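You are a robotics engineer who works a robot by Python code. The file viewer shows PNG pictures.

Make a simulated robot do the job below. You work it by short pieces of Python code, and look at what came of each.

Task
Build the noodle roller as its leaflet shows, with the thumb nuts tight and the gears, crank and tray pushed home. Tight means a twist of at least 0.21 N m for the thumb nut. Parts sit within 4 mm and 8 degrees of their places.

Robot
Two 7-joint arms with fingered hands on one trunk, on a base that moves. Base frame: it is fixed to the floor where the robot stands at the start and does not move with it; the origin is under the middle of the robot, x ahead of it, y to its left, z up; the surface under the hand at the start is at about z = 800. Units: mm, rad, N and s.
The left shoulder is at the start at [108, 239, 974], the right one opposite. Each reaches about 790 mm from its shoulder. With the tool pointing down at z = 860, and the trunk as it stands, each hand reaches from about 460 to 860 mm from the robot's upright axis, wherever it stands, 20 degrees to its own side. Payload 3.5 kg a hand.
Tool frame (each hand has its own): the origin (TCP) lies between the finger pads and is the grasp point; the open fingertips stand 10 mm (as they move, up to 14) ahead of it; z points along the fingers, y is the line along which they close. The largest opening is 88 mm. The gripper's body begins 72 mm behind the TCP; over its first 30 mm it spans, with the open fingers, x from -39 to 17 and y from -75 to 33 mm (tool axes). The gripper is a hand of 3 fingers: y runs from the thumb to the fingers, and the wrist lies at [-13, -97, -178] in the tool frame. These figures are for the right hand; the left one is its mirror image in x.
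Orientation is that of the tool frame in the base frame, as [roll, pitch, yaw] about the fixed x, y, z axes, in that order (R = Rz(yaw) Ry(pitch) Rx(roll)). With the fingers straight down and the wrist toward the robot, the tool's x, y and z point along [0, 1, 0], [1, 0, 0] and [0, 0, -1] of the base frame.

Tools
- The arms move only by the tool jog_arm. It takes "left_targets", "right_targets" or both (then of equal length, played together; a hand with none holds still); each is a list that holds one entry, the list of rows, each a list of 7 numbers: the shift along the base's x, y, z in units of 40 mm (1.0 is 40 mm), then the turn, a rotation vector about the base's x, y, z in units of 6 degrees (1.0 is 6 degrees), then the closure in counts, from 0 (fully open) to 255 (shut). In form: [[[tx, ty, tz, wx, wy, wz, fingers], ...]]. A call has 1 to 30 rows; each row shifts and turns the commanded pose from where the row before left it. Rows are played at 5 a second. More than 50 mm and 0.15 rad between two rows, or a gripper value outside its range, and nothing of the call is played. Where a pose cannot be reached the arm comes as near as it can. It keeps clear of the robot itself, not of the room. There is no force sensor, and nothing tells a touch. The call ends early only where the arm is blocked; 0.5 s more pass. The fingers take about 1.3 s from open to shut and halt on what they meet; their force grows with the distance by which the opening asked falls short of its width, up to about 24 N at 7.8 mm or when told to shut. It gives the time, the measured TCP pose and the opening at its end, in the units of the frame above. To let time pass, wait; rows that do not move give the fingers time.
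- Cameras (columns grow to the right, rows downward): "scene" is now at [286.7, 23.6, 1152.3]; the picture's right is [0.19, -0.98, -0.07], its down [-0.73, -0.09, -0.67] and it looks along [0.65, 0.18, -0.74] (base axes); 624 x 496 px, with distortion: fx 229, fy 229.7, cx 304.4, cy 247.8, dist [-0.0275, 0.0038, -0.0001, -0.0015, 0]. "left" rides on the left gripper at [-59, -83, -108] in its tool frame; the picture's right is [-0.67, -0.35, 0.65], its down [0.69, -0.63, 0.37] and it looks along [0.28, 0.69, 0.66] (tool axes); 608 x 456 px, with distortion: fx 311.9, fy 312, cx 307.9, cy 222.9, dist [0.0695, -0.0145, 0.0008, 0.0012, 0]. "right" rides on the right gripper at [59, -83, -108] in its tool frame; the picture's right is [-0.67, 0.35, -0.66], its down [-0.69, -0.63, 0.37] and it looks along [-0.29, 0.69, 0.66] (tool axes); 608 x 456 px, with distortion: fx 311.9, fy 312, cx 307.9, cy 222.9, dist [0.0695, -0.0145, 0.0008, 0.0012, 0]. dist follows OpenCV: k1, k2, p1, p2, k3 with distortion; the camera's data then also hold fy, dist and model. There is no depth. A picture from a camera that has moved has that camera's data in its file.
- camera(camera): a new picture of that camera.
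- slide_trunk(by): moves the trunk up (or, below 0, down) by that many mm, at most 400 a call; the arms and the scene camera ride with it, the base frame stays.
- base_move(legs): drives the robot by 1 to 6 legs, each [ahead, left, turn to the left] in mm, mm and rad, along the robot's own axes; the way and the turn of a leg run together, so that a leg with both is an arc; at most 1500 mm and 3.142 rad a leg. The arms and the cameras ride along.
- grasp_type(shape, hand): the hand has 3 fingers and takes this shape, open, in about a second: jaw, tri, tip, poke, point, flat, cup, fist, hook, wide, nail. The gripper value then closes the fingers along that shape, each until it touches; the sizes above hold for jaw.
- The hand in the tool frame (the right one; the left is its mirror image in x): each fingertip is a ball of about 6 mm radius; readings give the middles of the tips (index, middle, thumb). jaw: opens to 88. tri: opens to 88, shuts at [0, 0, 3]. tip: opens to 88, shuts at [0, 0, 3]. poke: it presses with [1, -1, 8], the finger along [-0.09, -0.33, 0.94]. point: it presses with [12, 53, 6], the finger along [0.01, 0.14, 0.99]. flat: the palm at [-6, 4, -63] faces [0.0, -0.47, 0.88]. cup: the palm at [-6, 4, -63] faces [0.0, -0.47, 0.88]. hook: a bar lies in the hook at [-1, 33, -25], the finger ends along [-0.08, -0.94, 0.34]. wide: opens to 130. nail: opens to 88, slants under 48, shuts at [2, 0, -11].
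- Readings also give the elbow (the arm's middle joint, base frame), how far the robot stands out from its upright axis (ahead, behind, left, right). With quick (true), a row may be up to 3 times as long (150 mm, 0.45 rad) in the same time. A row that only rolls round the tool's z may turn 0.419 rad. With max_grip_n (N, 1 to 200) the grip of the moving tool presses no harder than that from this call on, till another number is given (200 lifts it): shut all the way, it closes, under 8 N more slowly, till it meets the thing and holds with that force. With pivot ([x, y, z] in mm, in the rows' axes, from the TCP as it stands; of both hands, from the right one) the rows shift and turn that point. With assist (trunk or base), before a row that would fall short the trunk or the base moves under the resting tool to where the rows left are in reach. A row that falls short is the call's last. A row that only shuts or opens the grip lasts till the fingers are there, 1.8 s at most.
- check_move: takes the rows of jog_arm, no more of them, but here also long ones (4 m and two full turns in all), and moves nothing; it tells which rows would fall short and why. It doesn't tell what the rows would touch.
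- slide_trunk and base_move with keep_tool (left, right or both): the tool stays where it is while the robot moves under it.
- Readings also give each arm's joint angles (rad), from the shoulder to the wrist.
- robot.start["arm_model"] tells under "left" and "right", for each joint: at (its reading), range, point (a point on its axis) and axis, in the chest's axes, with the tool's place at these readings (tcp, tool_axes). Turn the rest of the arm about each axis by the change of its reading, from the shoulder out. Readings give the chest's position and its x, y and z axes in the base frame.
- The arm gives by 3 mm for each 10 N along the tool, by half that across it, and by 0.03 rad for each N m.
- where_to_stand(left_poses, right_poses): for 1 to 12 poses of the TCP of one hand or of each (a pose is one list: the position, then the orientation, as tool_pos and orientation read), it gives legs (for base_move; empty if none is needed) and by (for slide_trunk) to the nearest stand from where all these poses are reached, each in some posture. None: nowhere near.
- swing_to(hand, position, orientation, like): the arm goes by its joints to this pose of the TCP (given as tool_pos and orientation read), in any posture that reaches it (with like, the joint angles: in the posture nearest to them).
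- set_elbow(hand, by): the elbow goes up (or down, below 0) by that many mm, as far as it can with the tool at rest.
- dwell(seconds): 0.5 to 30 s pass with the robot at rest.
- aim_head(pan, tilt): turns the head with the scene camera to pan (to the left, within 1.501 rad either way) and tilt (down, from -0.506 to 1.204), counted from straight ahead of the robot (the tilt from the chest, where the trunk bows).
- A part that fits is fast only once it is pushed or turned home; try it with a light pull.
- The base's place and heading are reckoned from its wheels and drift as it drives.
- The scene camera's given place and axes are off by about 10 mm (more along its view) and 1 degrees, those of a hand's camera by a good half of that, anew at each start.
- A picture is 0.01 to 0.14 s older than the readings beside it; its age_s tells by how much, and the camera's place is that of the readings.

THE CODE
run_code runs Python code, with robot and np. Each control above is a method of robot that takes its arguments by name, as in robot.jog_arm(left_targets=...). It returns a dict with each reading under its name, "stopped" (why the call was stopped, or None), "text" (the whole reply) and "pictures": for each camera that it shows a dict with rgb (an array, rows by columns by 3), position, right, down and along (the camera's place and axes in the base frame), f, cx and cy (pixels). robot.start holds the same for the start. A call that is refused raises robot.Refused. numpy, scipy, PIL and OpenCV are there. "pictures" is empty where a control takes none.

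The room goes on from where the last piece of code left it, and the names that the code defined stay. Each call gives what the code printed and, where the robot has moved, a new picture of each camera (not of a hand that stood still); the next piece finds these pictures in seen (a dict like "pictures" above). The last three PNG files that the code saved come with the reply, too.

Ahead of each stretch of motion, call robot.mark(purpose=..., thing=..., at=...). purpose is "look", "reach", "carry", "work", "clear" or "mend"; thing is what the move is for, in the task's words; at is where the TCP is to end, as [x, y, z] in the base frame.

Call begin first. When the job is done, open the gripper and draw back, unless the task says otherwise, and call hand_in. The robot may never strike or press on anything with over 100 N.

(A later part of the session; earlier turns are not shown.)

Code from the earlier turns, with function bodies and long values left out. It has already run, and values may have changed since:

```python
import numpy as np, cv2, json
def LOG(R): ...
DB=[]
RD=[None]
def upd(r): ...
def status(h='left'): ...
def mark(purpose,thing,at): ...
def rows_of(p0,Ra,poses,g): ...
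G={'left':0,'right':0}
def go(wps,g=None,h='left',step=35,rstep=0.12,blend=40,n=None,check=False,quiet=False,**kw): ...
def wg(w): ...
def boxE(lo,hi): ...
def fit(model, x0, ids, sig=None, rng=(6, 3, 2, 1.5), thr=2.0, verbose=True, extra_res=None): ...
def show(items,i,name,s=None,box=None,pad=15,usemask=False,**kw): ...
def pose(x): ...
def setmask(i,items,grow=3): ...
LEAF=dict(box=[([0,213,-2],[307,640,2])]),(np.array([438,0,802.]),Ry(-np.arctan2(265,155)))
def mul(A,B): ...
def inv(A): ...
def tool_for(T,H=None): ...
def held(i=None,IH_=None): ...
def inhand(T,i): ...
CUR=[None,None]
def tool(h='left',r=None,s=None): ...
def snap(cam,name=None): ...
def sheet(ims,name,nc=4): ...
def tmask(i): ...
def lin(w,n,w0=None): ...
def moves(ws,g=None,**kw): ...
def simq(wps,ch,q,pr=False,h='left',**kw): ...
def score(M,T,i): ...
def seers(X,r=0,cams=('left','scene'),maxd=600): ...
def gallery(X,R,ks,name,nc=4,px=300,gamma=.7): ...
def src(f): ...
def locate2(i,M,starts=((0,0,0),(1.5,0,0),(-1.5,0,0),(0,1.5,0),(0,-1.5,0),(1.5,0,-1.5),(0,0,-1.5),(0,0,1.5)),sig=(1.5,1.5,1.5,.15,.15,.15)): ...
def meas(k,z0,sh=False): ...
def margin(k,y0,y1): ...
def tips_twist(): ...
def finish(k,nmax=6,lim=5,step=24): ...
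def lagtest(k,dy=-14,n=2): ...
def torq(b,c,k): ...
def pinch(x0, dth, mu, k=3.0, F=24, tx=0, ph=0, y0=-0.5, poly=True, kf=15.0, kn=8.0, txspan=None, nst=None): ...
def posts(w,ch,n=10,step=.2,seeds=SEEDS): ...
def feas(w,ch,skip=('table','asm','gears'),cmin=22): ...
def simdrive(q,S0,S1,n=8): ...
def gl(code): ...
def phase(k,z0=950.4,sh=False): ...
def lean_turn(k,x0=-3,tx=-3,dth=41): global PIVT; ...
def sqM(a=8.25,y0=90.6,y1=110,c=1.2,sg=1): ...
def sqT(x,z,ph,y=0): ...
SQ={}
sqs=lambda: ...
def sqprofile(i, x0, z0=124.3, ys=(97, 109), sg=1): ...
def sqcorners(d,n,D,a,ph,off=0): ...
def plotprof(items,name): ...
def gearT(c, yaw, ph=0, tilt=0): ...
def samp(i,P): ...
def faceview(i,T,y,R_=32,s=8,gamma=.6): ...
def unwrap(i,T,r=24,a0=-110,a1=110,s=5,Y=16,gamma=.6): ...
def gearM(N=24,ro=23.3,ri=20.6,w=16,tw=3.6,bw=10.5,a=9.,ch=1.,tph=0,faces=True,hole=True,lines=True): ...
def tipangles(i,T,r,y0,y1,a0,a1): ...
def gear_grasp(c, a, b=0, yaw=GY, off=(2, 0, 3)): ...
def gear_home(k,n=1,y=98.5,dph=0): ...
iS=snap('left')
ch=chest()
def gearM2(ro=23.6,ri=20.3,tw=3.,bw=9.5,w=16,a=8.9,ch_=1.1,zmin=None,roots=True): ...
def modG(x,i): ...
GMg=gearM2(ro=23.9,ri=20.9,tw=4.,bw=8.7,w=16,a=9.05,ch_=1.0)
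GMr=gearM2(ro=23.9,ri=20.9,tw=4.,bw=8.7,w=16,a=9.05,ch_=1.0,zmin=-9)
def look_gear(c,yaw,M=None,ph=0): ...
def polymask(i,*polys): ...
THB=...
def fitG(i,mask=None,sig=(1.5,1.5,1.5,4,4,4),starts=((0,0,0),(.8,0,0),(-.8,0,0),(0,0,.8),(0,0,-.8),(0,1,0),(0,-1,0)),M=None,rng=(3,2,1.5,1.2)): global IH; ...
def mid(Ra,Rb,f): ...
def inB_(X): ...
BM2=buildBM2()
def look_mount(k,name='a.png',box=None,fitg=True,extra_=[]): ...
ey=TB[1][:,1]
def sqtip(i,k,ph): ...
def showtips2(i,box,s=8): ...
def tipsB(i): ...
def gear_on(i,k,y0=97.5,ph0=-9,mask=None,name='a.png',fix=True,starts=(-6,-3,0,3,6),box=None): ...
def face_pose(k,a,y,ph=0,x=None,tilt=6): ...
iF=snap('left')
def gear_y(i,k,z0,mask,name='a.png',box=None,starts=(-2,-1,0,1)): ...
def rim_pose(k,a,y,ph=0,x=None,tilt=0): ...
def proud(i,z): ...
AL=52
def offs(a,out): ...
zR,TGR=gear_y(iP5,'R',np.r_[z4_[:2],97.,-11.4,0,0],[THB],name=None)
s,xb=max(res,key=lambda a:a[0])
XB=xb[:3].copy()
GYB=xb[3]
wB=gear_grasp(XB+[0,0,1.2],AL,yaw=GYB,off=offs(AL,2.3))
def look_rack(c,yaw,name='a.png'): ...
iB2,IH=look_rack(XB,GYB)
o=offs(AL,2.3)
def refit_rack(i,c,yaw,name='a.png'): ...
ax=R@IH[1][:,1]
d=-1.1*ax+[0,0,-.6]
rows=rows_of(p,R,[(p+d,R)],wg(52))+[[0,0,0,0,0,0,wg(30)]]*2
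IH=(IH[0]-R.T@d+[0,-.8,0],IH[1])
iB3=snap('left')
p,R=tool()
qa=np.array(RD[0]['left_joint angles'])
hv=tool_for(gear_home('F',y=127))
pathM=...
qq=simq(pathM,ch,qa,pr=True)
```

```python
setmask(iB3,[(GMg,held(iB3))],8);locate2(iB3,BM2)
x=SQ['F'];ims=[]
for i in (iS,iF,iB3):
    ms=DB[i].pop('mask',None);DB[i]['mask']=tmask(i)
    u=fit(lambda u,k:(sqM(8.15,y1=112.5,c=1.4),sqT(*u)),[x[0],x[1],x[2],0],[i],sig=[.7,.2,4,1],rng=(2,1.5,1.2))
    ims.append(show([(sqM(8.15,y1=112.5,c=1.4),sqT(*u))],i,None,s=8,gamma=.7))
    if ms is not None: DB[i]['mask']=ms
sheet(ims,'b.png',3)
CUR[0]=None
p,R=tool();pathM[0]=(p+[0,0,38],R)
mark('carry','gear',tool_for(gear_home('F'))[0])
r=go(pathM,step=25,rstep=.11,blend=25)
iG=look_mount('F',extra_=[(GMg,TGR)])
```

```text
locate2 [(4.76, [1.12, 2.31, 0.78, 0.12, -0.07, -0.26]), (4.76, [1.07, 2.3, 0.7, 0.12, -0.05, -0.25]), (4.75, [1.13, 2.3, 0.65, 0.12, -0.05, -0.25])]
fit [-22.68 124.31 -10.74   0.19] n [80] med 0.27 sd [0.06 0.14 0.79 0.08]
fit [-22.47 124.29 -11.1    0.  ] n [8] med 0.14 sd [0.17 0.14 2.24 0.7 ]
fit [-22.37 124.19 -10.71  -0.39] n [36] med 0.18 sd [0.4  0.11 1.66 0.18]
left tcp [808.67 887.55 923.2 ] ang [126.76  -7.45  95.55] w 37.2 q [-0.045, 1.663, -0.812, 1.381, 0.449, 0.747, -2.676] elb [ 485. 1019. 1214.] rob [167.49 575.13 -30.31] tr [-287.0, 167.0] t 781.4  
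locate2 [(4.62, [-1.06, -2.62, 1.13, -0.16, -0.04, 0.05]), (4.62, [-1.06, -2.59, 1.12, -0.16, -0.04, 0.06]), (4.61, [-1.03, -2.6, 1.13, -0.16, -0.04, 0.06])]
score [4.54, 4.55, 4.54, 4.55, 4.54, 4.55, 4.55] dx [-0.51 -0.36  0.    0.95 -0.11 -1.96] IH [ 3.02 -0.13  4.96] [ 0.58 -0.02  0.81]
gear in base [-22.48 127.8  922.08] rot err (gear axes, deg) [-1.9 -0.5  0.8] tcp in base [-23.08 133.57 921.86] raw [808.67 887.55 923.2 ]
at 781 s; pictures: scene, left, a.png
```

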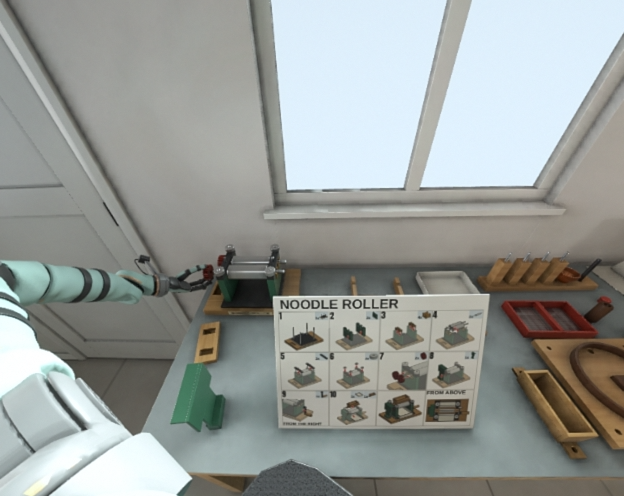

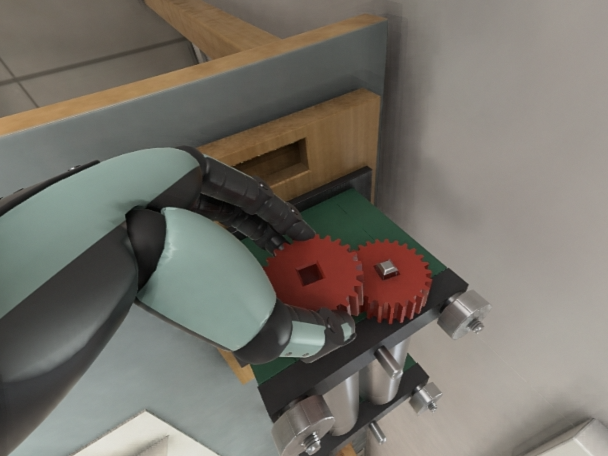

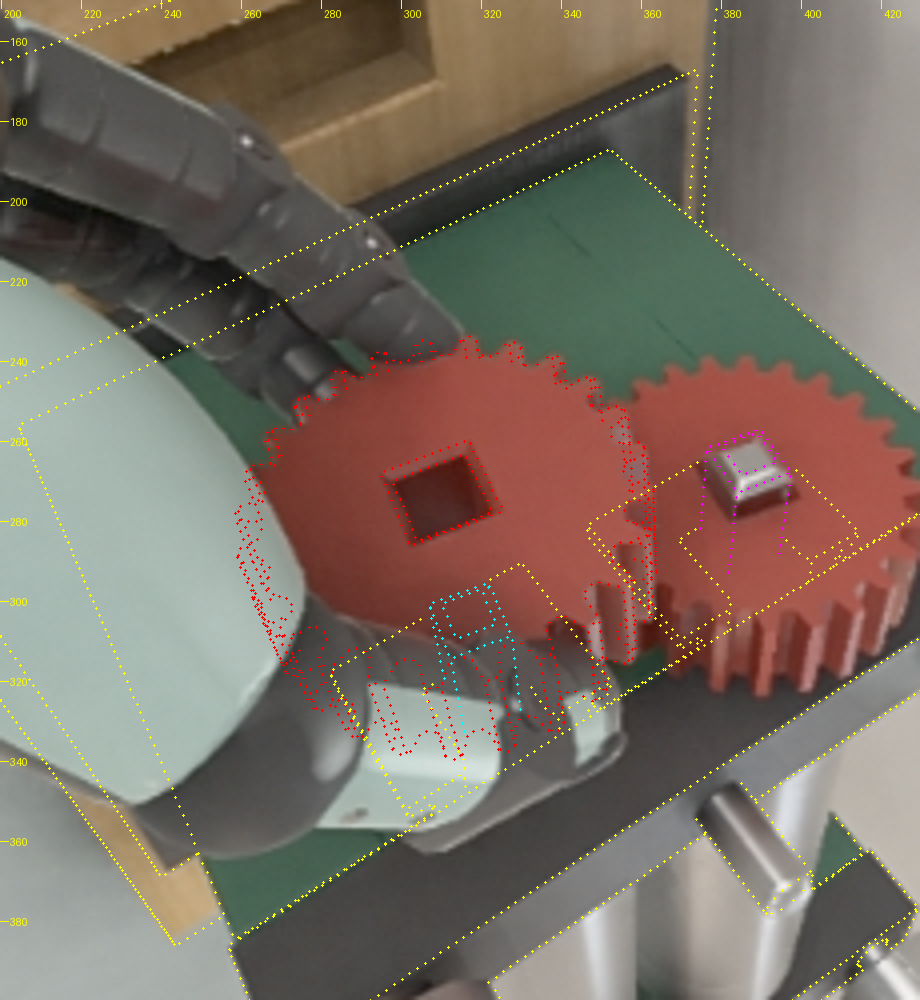

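```python
w=tool_for(gear_home('F',y=122.5));p,R=tool();print(w[0]-p)
moves(lin((p+(w[0]-p)*[.85,1,.9],w[1]),3))
iG2=look_mount('F',extra_=[(GMg,TGR)])
```

```text
[-0.16 -5.28  2.33]
locate2 [(4.64, [-0.33, -3.48, -0.13, -0.14, 0.0, 0.0]), (4.46, [-1.05, -3.08, -0.38, -0.07, 0.1, -0.02]), (4.39, [-0.6, -3.06, 0.78, -0.18, 0.07, -0.0])]
score [4.66, 4.65, 4.66, 4.65, 4.65, 4.66, 4.66] dx [-0.13 -0.15  0.03  0.15  0.02 -0.12] IH [ 2.95 -0.26  4.82] [ 0.58 -0.02  0.81]
gear in base [-22.87 122.5  924.84] rot err (gear axes, deg) [0.2 0.2 0.2] tcp in base [-23.21 128.14 924.61] raw [809.35 880.56 926.3 ]
at 782 s; pictures: scene, left, a.png
```

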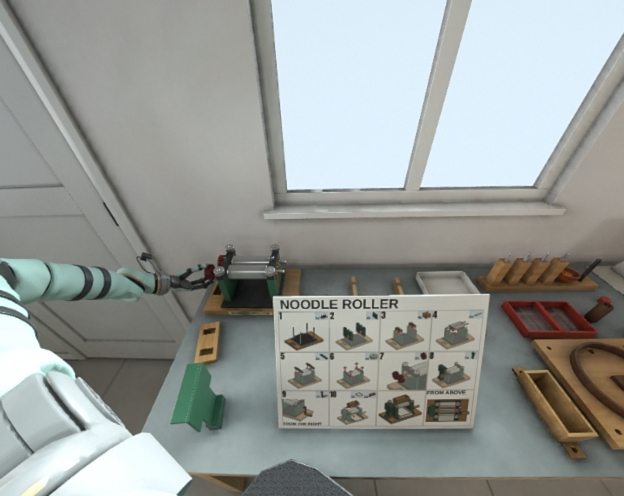

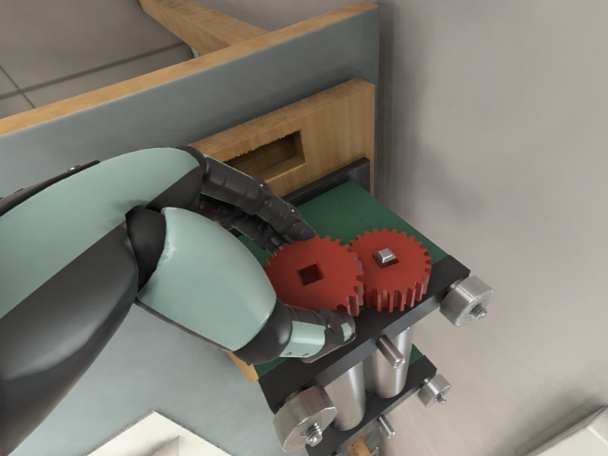

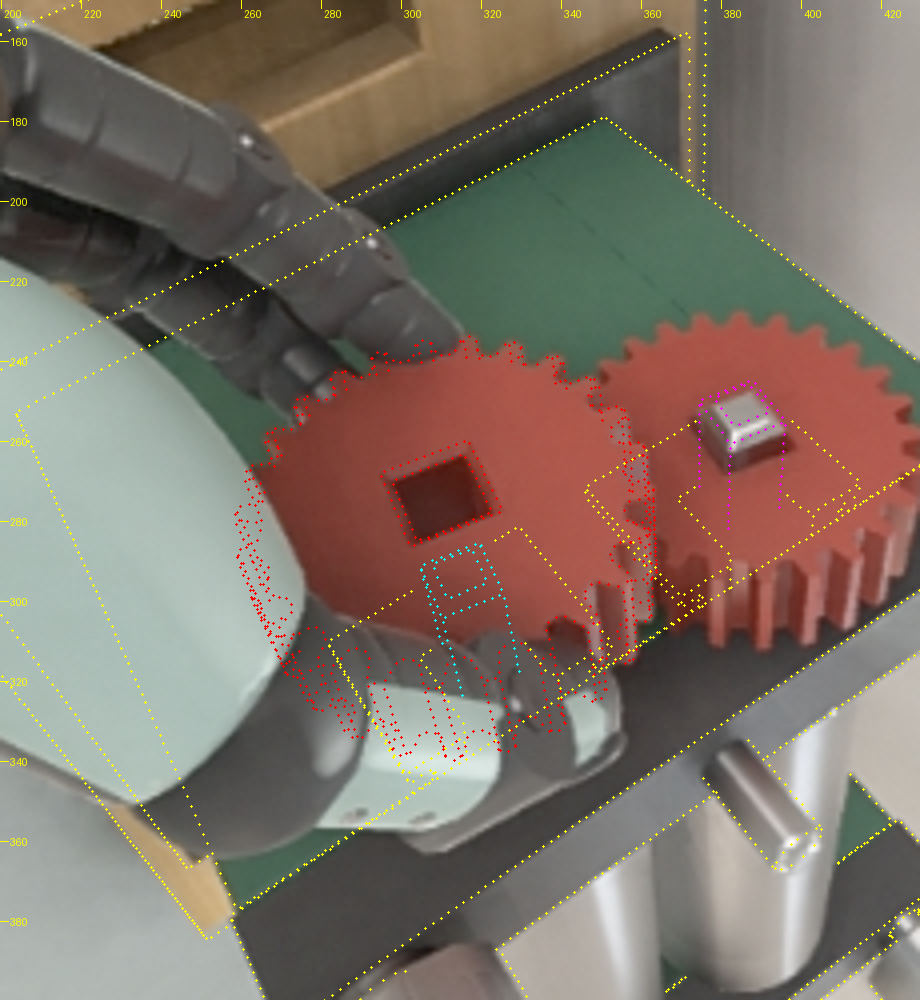

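```python
mark('work','gear',tool_for(gear_home('F'))[0])
w=tool_for(gear_home('F',y=102));w=(w[0]+[0,0,-.1],w[1]);p,R=tool()
w1=(w[0]+16*ey,w[1])
moves(lin(w1,2)+lin(w,5,w1))
iG3=look_mount('F',extra_=[(GMg,TGR)]);tipsB(iG3)
def zof(i,k):
    T=held(i);b=inB_(T[0]);d=mul(inv(gear_home(k)),T);return np.array([b[0],b[2]-800,b[1],SQ[k][2]-np.degrees(LOG(d[1]))[1],0,0])
proud(iG3,zof(iG3,'F')-[0,.3,0,0,0,0]).save('b.png')
```

```text
locate2 [(4.16, [-0.01, -1.98, 0.59, 0.12, -0.19, 0.08]), (3.83, [-0.17, -1.04, 0.16, 0.31, -0.15, 0.18]), (3.32, [0.53, -1.36, 0.73, -0.29, 0.14, -0.09])]
score [5.08, 5.08, 5.08, 5.08, 5.08, 5.08, 5.08] dx [-0.12 -0.25  0.08  0.13  0.09 -0.08] IH [ 2.87 -0.38  4.56] [ 0.58 -0.02  0.81]
gear in base [-21.92 101.89 924.91] rot err (gear axes, deg) [0.2 0.2 0.1] tcp in base [-22.16 107.28 924.59] raw [808.6  859.97 925.9 ]
[[-12.1, 108.3, 901.1], [-23.7, 99.3, 899.2], [-25.4, 104.0, 950.3]] 37.2
square [-22.   124.9  -11.23  -0.47] tip 112.03 proud 2.14 6.26
at 784 s; pictures: scene, left, a.png, b.png
```

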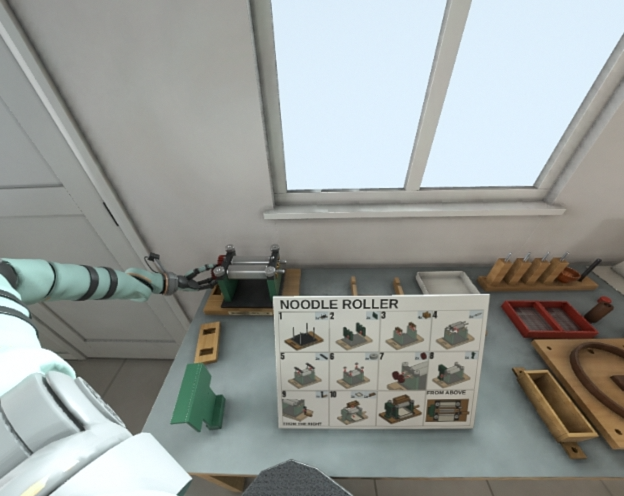

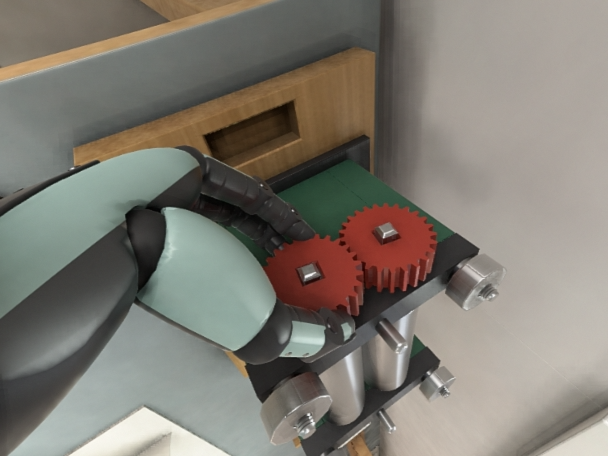

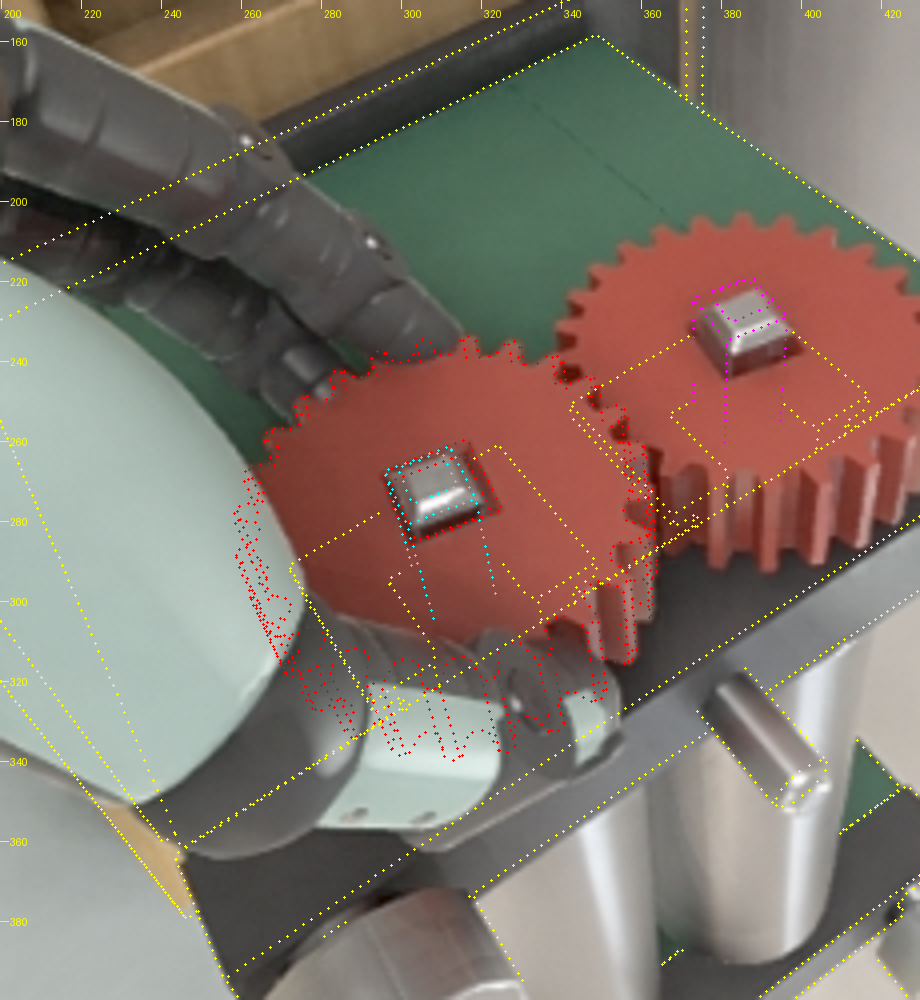

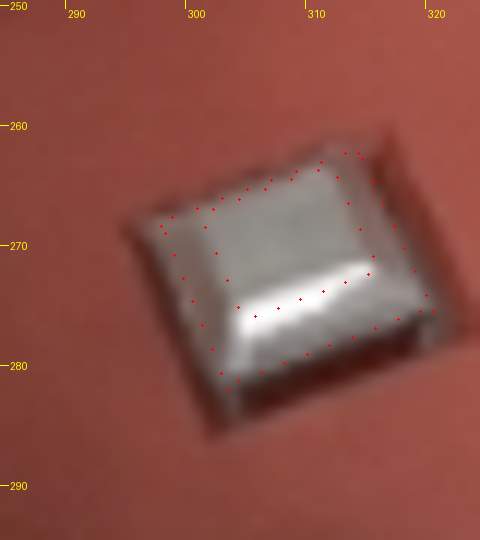

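```python
p,R=tool();moves(lin((p-4*ey,R),2),g=wg(30),max_grip_n=15)
iG4=look_mount('F',extra_=[(GMg,TGR)],name=None);tipsB(iG4);a_=proud(iG4,zof(iG4,'F')-[0,.3,0,0,0,0])
p,R=tool();moves(lin((p-5.5*ey,R),3))
iG5=look_mount('F',extra_=[(GMg,TGR)]);tipsB(iG5);b_=proud(iG5,zof(iG5,'F')-[0,.3,0,0,0,0])
sheet([a_,b_],'b.png',2)
```

```text
locate2 [(3.89, [-0.03, -1.49, -0.7, 0.22, -0.27, 0.18]), (3.86, [-0.3, -1.09, -0.78, 0.28, -0.23, 0.23]), (3.37, [1.07, -0.29, 2.79, 0.17, -0.2, 0.21])]
score [5.0, 5.0, 5.0, 4.99, 5.0, 5.0, 5.0] dx [-0.18 -0.1   0.35 -0.73  0.93 -1.12] IH [ 3.1  -0.55  4.27] [ 0.56 -0.01  0.83]
gear in base [-22.74  98.55 925.34] rot err (gear axes, deg) [-0.9  1.2 -0.8] tcp in base [-22.6  103.84 924.92] raw [807.24 857.4  925.1 ]
[[-13.4, 103.9, 902.0], [-23.7, 97.2, 900.5], [-26.1, 101.2, 950.2]] 36.5
square [-22.7  125.35 -11.81  -0.76] tip 111.74 proud 5.19 6.52
locate2 [(3.96, [-0.12, -1.55, -0.57, 0.19, -0.31, 0.25]), (3.67, [0.32, -0.73, 0.2, 0.26, -0.31, 0.34]), (3.41, [0.83, 0.08, -0.84, -0.11, -0.08, -0.14])]
score [4.94, 4.94, 3.99, 4.03, 4.94, 3.98, 4.94] dx [ 0.22 -0.7  -0.26  0.45 -0.77  0.65] IH [ 2.49 -0.33  3.85] [ 0.57 -0.02  0.82]
gear in base [-22.85  96.72 925.27] rot err (gear axes, deg) [-0.3  0.3 -0.4] tcp in base [-22.99 101.31 925.02] raw [808.58 855.48 924.4 ]
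[[-13.8, 101.4, 902.0], [-24.2, 94.7, 900.6], [-25.6, 98.4, 950.8]] 37.0
square [-22.85 125.27 -11.09  -2.26] tip 110.24 proud 5.52 6.92
at 786 s; pictures: scene, left, a.png, b.png
```

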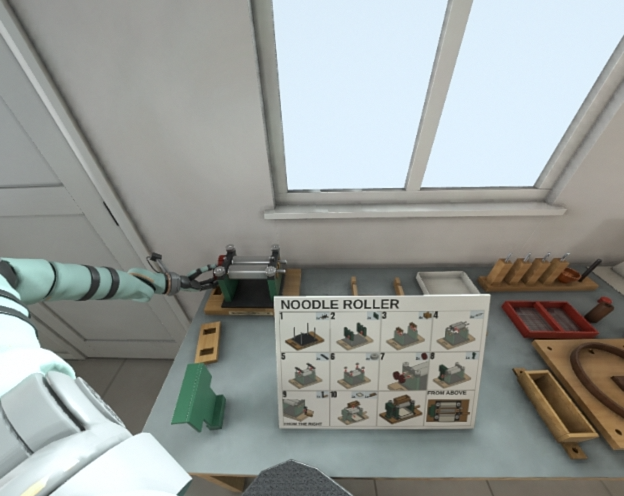

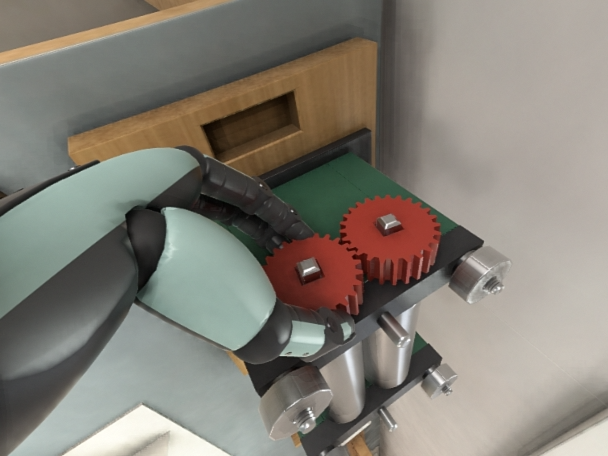

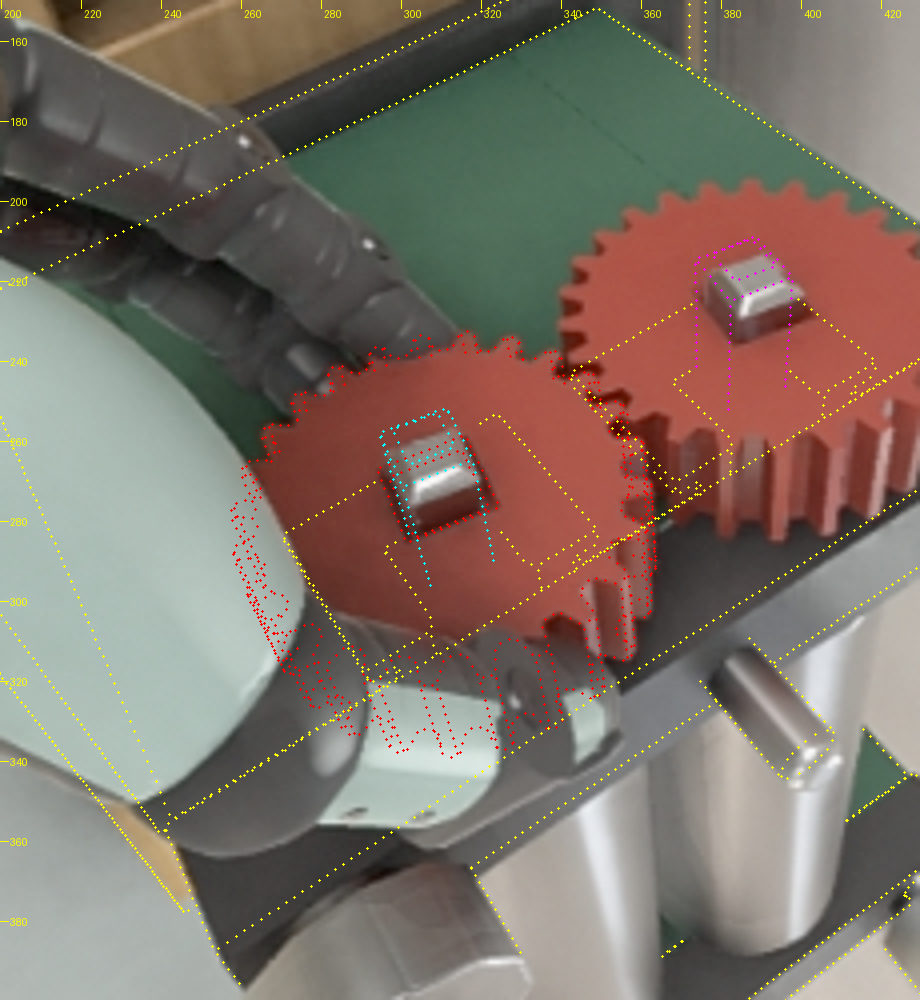

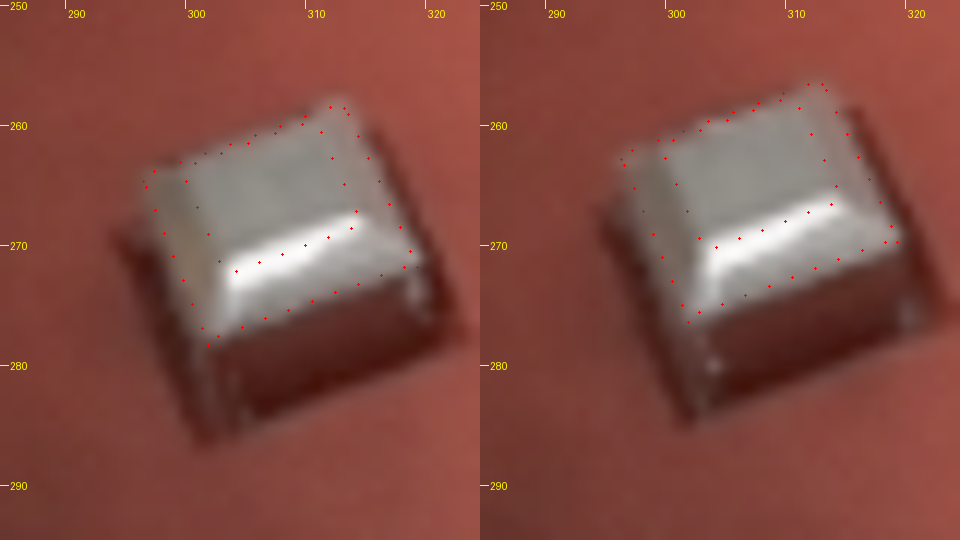

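```python
p,R=tool();moves(lin((p+5.0*ey,R),3))
iG6=look_mount('F',extra_=[(GMg,TGR)]);tipsB(iG6);c_=proud(iG6,zof(iG6,'F')-[0,.3,0,0,0,0])
sheet([b_,c_],'b.png',2)
```

```text
locate2 [(3.88, [-0.64, -1.69, -0.41, 0.17, -0.31, 0.19]), (3.29, [0.71, 0.22, -0.79, -0.07, -0.11, -0.08]), (3.29, [0.56, -0.0, -0.67, -0.12, -0.08, -0.07])]
score [4.93, 4.93, 4.94, 4.93, 4.93, 4.94, 4.94] dx [ 0.08  0.56  0.21 -0.52  0.45 -0.51] IH [ 2.98 -0.25  4.18] [ 0.57 -0.01  0.82]
gear in base [-23.2   97.17 925.59] rot err (gear axes, deg) [-0.7  0.8 -0.9] tcp in base [-23.14 102.31 925.46] raw [806.97 855.11 924.5 ]
[[-14.0, 102.4, 902.5], [-24.4, 94.3, 900.2], [-25.8, 99.4, 951.2]] 37.0
square [-23.16 125.6  -11.58  -2.03] tip 110.47 proud 5.30 6.69
at 787 s; pictures: scene, a.png, b.png
```

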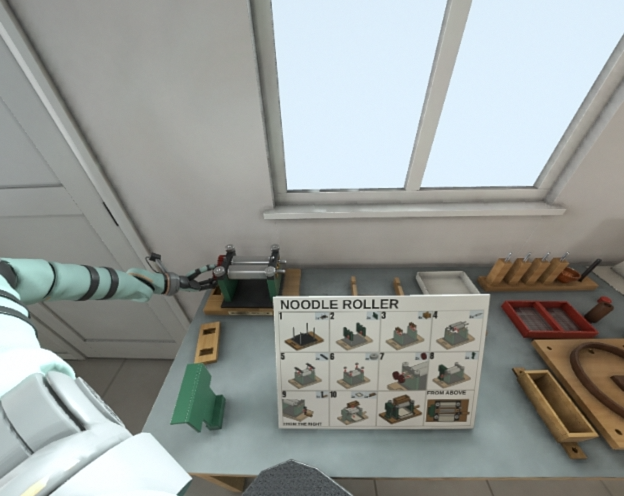

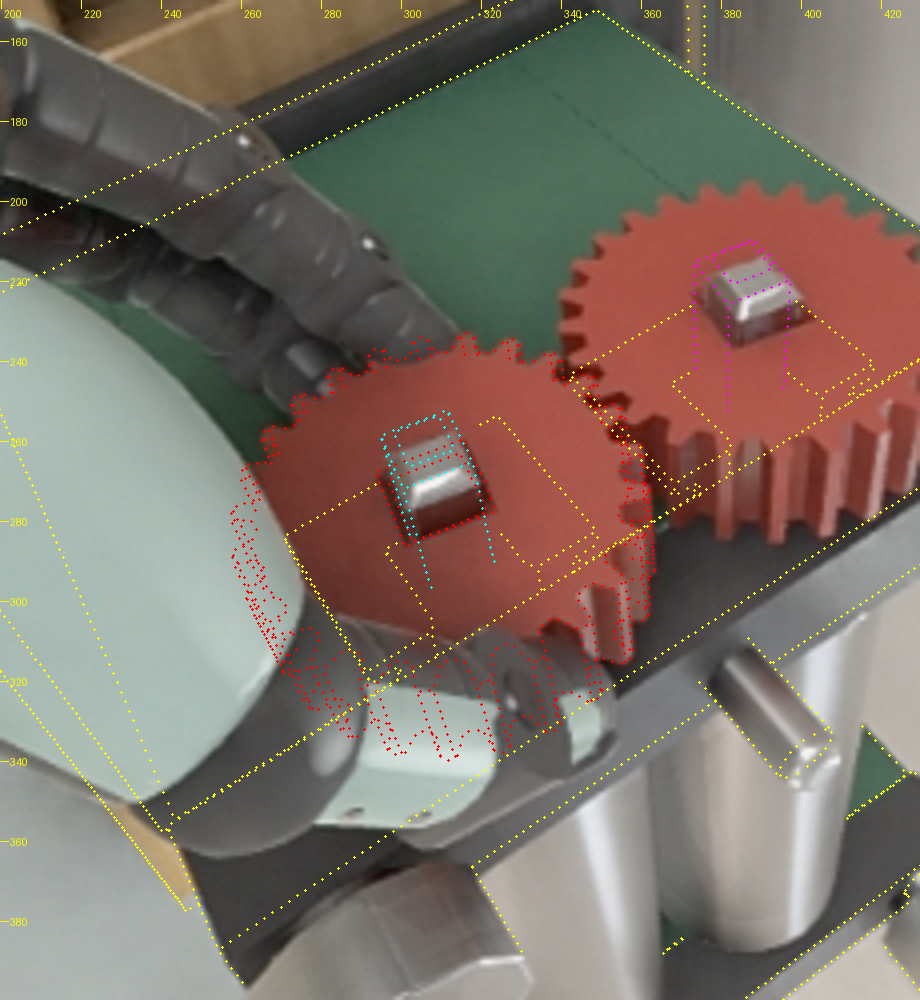

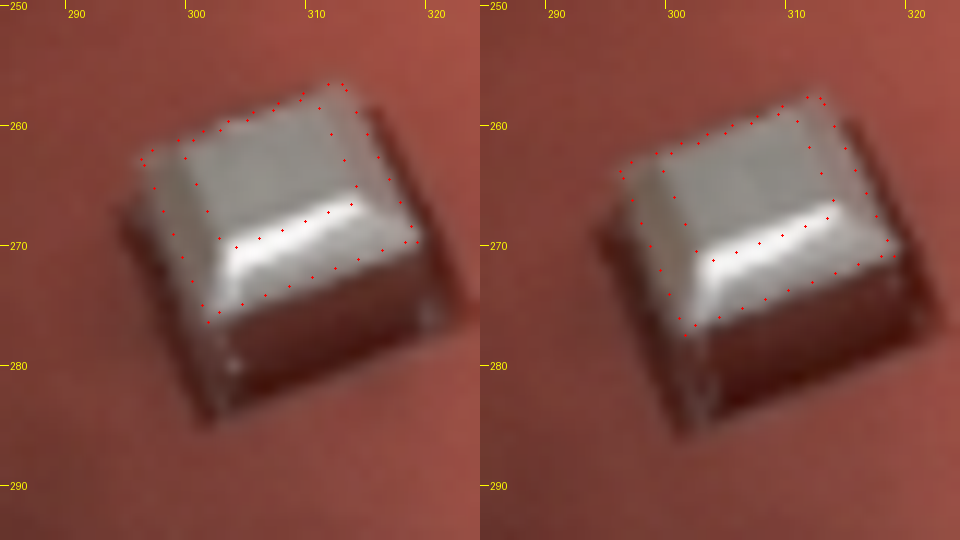

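```python
p,R=tool();moves(lin((p+2.5*ey,R),2))
iG7=look_mount('F',extra_=[(GMg,TGR)]);tipsB(iG7);d_=proud(iG7,zof(iG7,'F')-[0,.3,0,0,0,0])
sheet([c_,d_],'b.png',2)
```

```text
locate2 [(4.77, [-0.65, -2.82, 0.68, -0.15, -0.12, -0.04]), (4.58, [-1.49, -2.35, 0.53, -0.07, 0.02, -0.04]), (4.11, [0.7, -0.74, -0.48, 0.3, -0.29, 0.19])]
score [5.39, 5.39, 5.39, 5.39, 5.39, 5.39, 5.39] dx [-0.06  0.18 -0.07  0.19  0.33 -0.02] IH [ 3.03 -0.31  4.37] [ 0.56 -0.01  0.83]
gear in base [-23.26  98.74 924.01] rot err (gear axes, deg) [-1.3  1.1 -0.3] tcp in base [-23.32 104.06 923.77] raw [808.06 858.35 924.5 ]
[[-14.2, 105.1, 901.2], [-24.5, 95.8, 898.6], [-25.9, 101.4, 949.6]] 36.2
square [-23.3  124.   -11.84  -1.98] tip 110.52 proud 3.78 6.72
at 788 s; pictures: scene, a.png, b.png
```

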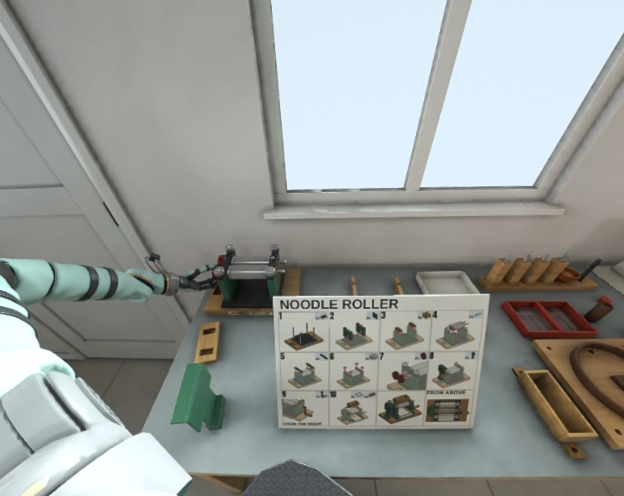

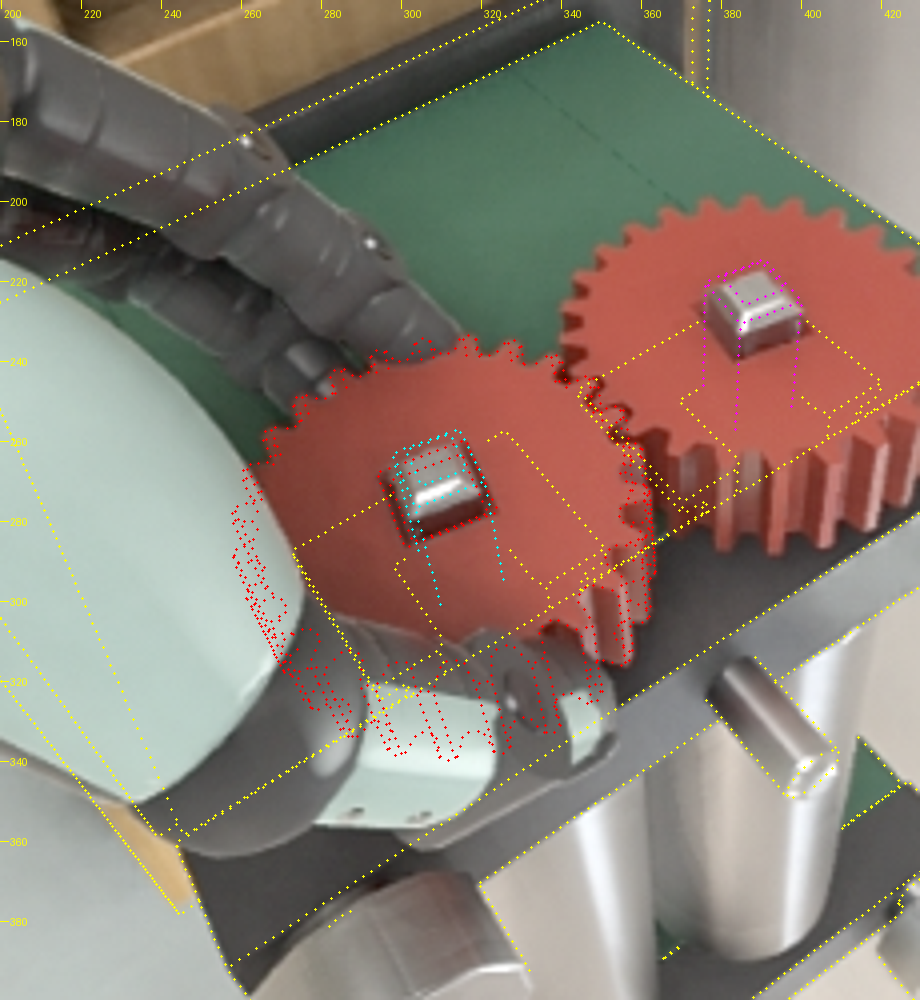

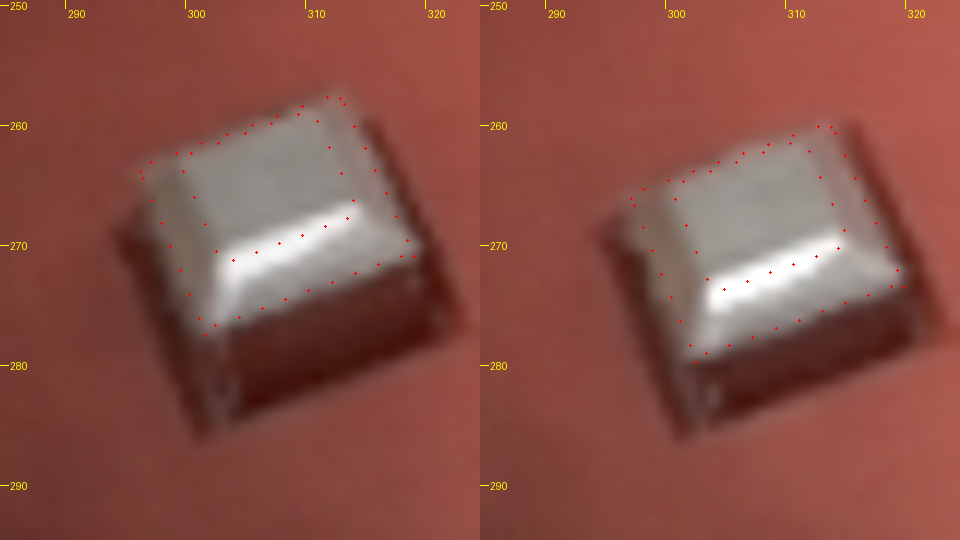

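```python
p,R=tool();moves(lin((p-7*ey,R),3)+[(p-7*ey,R),(p-5.0*ey,R)])
mark('clear','gear',p+28*ey)
r=upd(robot.jog_arm(left_targets=[[[0,0,0,0,0,0,wg(60)]]],max_grip_n=10));G['left']=wg(60)
p,R=tool();moves(lin((p+30*ey+[-6,0,6],R),3))
iG8=snap('left');setmask(iG8,[(GMg,gear_home('F')),(GMg,TGR)],6)
def locate3(i,M=None,d=((0,0,0),(-.8,-2.6,0),(-.5,-3,.7),(-1,-2,-.5),(1,2,0),(1.5,0,-1.5),(0,1.5,0))): locate2(i,M or BM2,starts=d)
locate3(iG8)
zF,TGF=gear_y(iG8,'F',[-23,124,97,-11.5,0,0],[THB],'a.png');proud(iG8,zF)
zR,TGR=gear_y(iG8,'R',[22.8,124,97,-11.4,0,0],[THB],'b.png');proud(iG8,zR)
```

```text
locate2 [(4.57, [-0.68, -2.96, 1.47, -0.19, -0.09, -0.0]), (4.56, [-0.69, -2.96, 1.47, -0.19, -0.09, -0.01]), (4.56, [-0.69, -2.95, 1.46, -0.18, -0.09, -0.01])]
gear x,z,y,ph,tilts [-23.74 123.81  97.93 -11.5   -0.62   0.95] score 5.3 [(5.3, 97.9), (5.3, 97.9), (5.14, 97.9)]
square [-23.69 124.12 -11.42  -2.06] tip 110.44 proud 4.51 6.32
gear x,z,y,ph,tilts [ 22.24 123.69  97.19 -11.27  -0.91  -0.31] score 5.25 [(5.25, 97.2), (5.25, 97.2), (5.25, 97.2)]
square [ 22.21 123.98 -11.29  -2.59] tip 109.91 proud 4.72 7.11
at 791 s; pictures: scene, left, a.png, b.png
```

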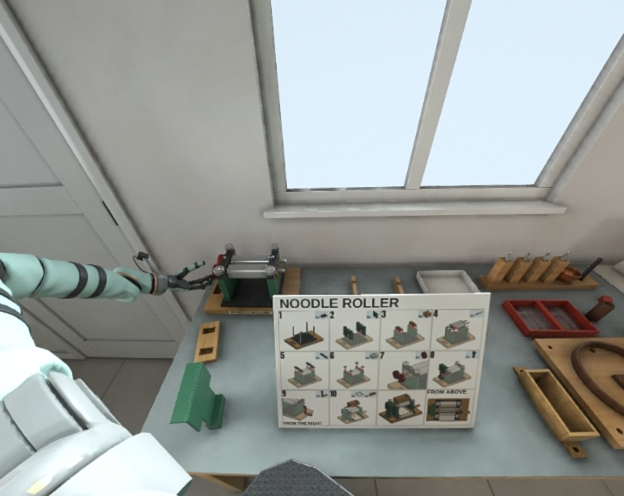

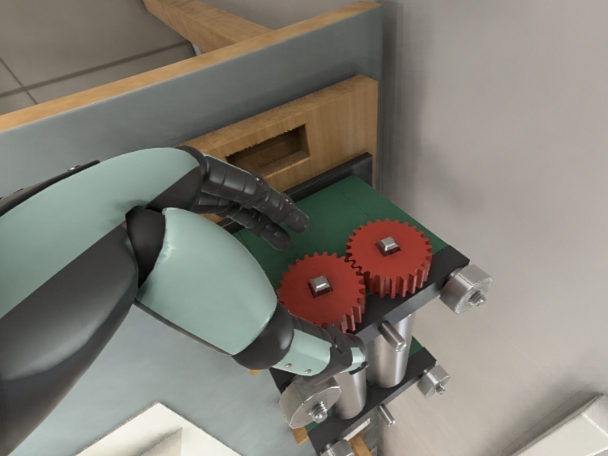

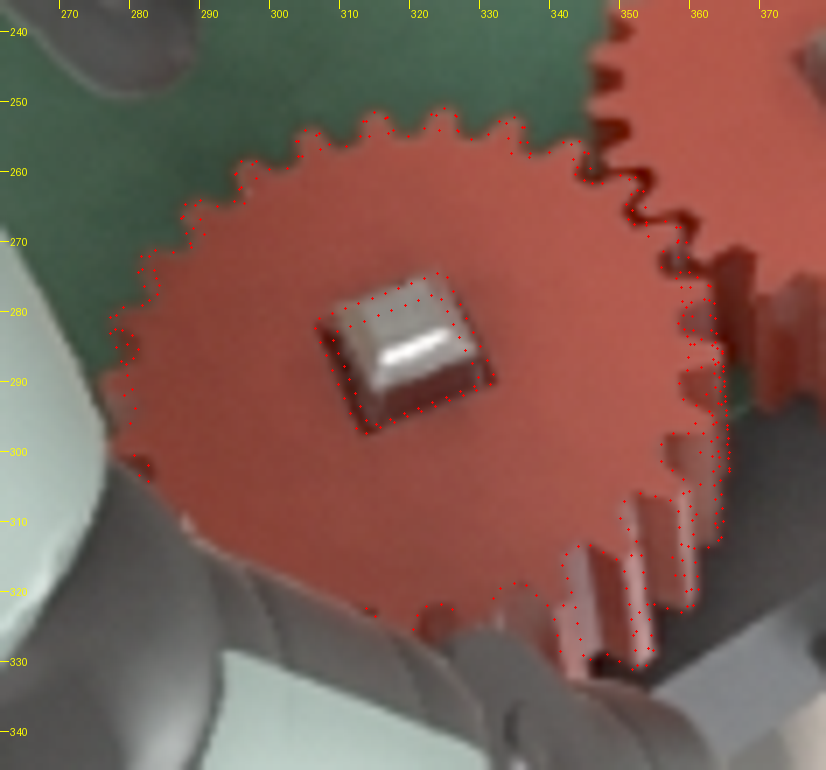

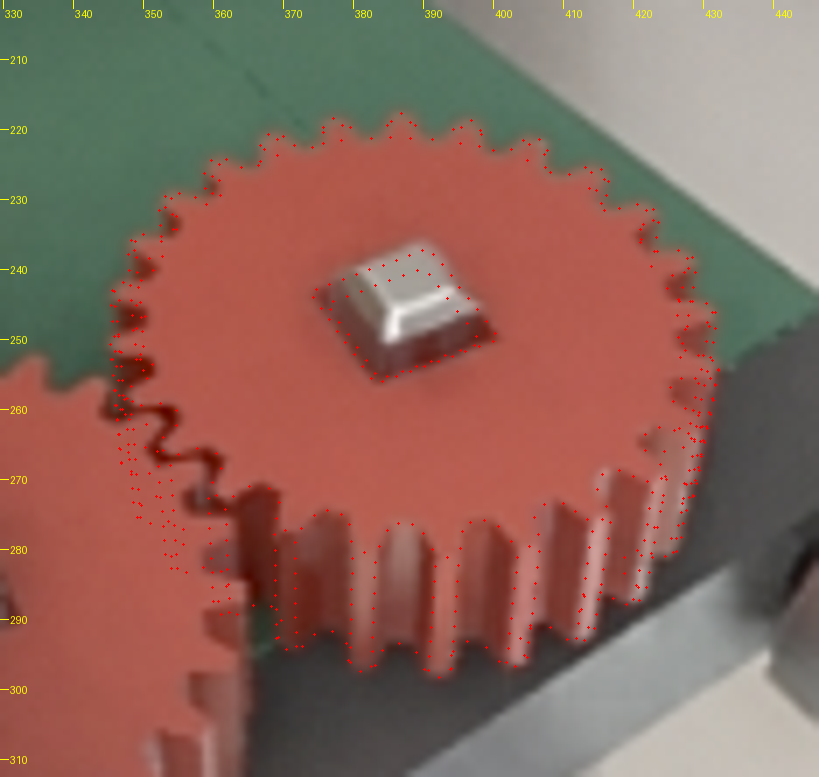

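```python
XG=np.array([467,790,875.])
s_=seers(XG,25,maxd=700);print([(float(a[0]),a[1]) for a in s_][:40])
jS=snap('scene');setmask(jS,[LEAF]);
ks=[a[1] for a in s_ if DB[a[1]]['cam']=='left'][:9]
sc=[a[1] for a in s_ if DB[a[1]]['cam']=='scene']
gallery(XG,105,ks+[sc[0],sc[len(sc)//2],jS],'a.png',4,420)
```

```text
[(0.64, 82), (0.66, 81), (0.67, 93), (0.73, 92), (0.89, 78), (0.92, 95), (2.01, 53), (2.01, 55), (2.01, 57), (2.01, 59), (2.01, 61), (2.01, 63), (2.02, 96), (2.02, 102), (2.04, 20), (2.04, 22), (2.04, 24), (2.04, 28), (2.04, 30), (2.04, 33), (2.04, 35), (2.04, 37), (2.04, 39), (2.04, 41), (2.04, 86), (2.05, 26), (2.06, 8), (2.12, 84), (2.13, 65), (2.13, 67), (2.13, 71), (2.13, 76), (2.5, 77), (2.61, 103), (2.68, 291), (2.68, 326), (2.68, 333), (2.71, 140), (2.77, 120), (2.81, 91)]
at 791 s; pictures: a.png
```

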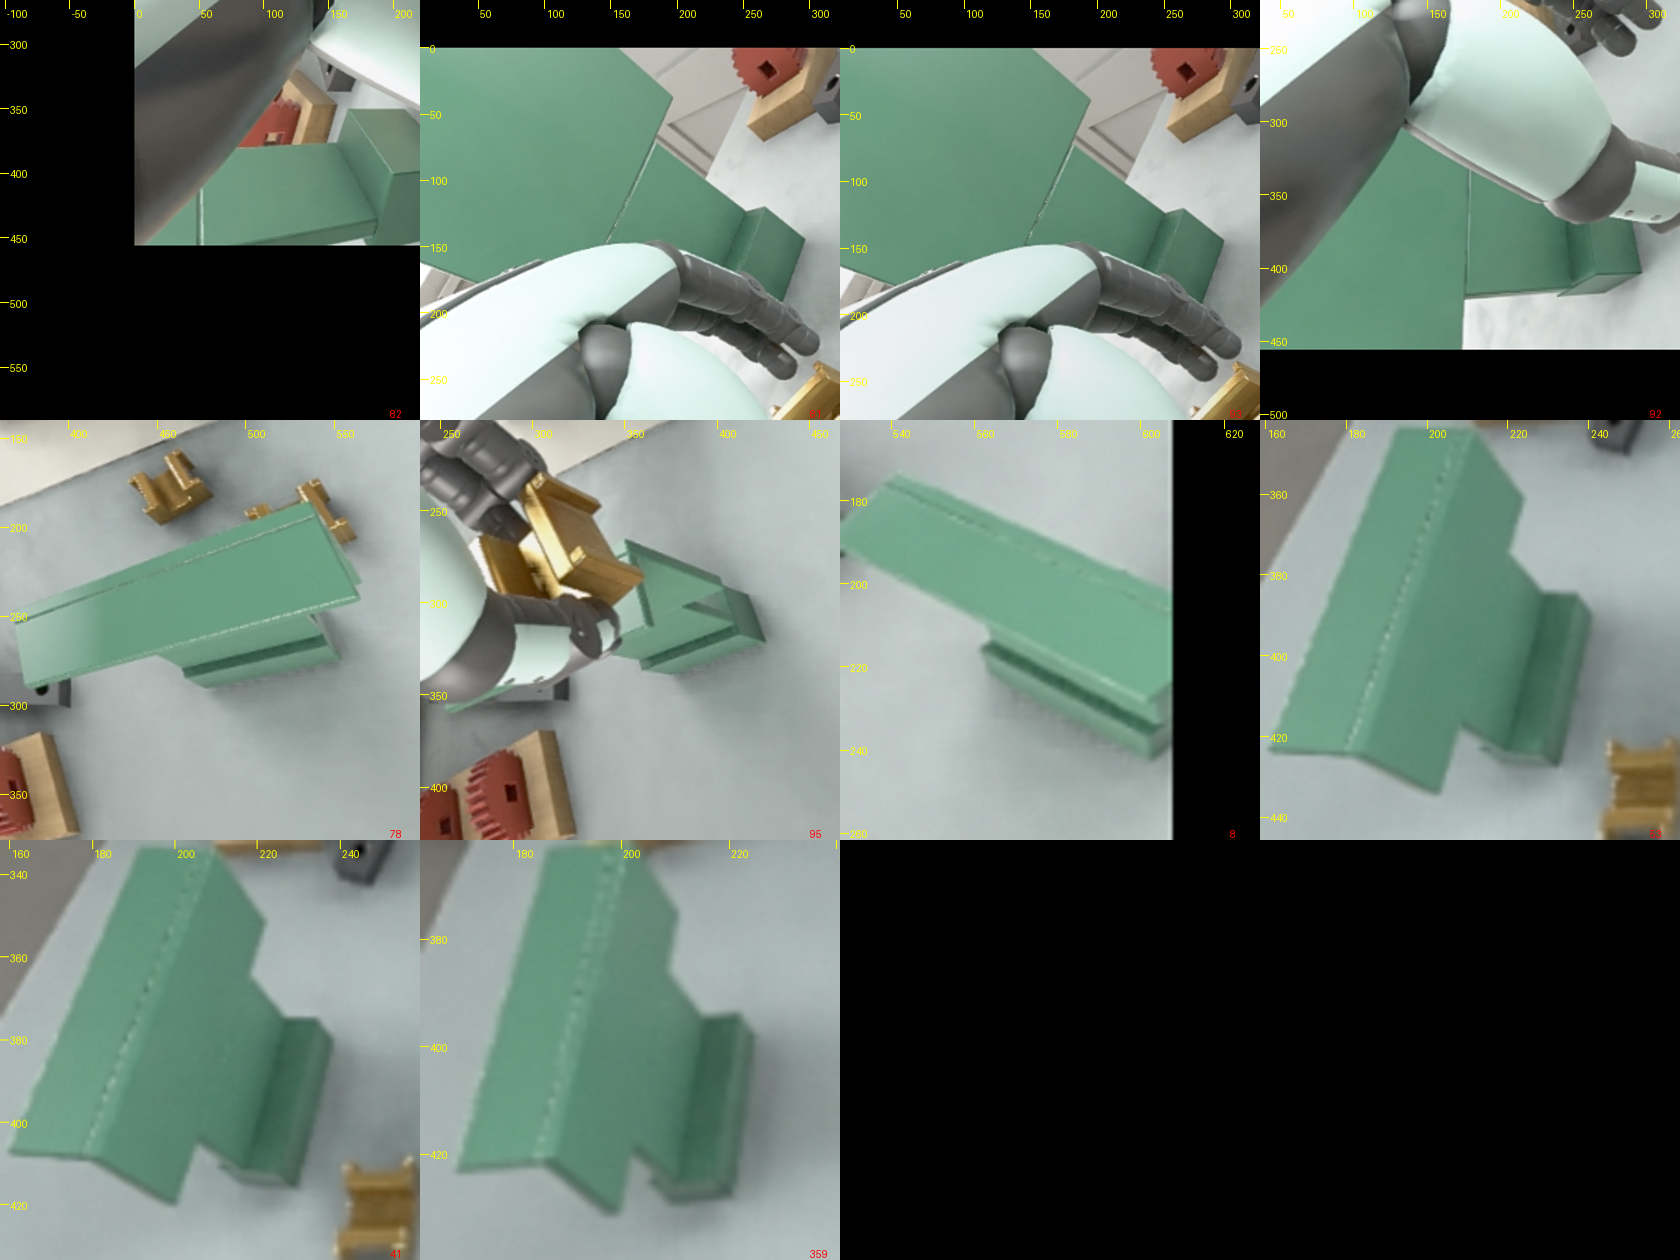

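```python
def guardM(fx=30,fy=13,fh=16,sx=30,t=2.5,z1=80,px=52,H=146,ry=32,rt=3,oy=0):
    B=[([-fx,-fy,0],[fx,fy,fh]),([-sx,oy-t,fh],[sx,oy+t,z1]),([-px,oy-t,z1],[px,oy+t,H]),([-px,oy+t,H-rt],[px,ry,H])]
    E=[]
    for k,(lo,hi) in enumerate(B): E+=list(boxE(lo,hi))
    return dict(E=E,box=[(np.array(lo)+.05,np.array(hi)-.05) for lo,hi in B],cyl=[])
def modGu(x,i): return guardM(*x[3:]),pose([x[0],x[1],800,x[2]])
xgu=np.array([467,783,6,30,13,16,30,2.5,80,52,146,32,3,0.])
idsG=[78,81,82,92,93,95,8,53,41]
sheet([show([modGu(xgu,0)],k,None,s=2 if DB[k]['cam']=='left' else 4,gamma=.7) for k in (78,81,92,95,53,82)],'a.png',3)
```

```text
at 791 s; pictures: a.png
```

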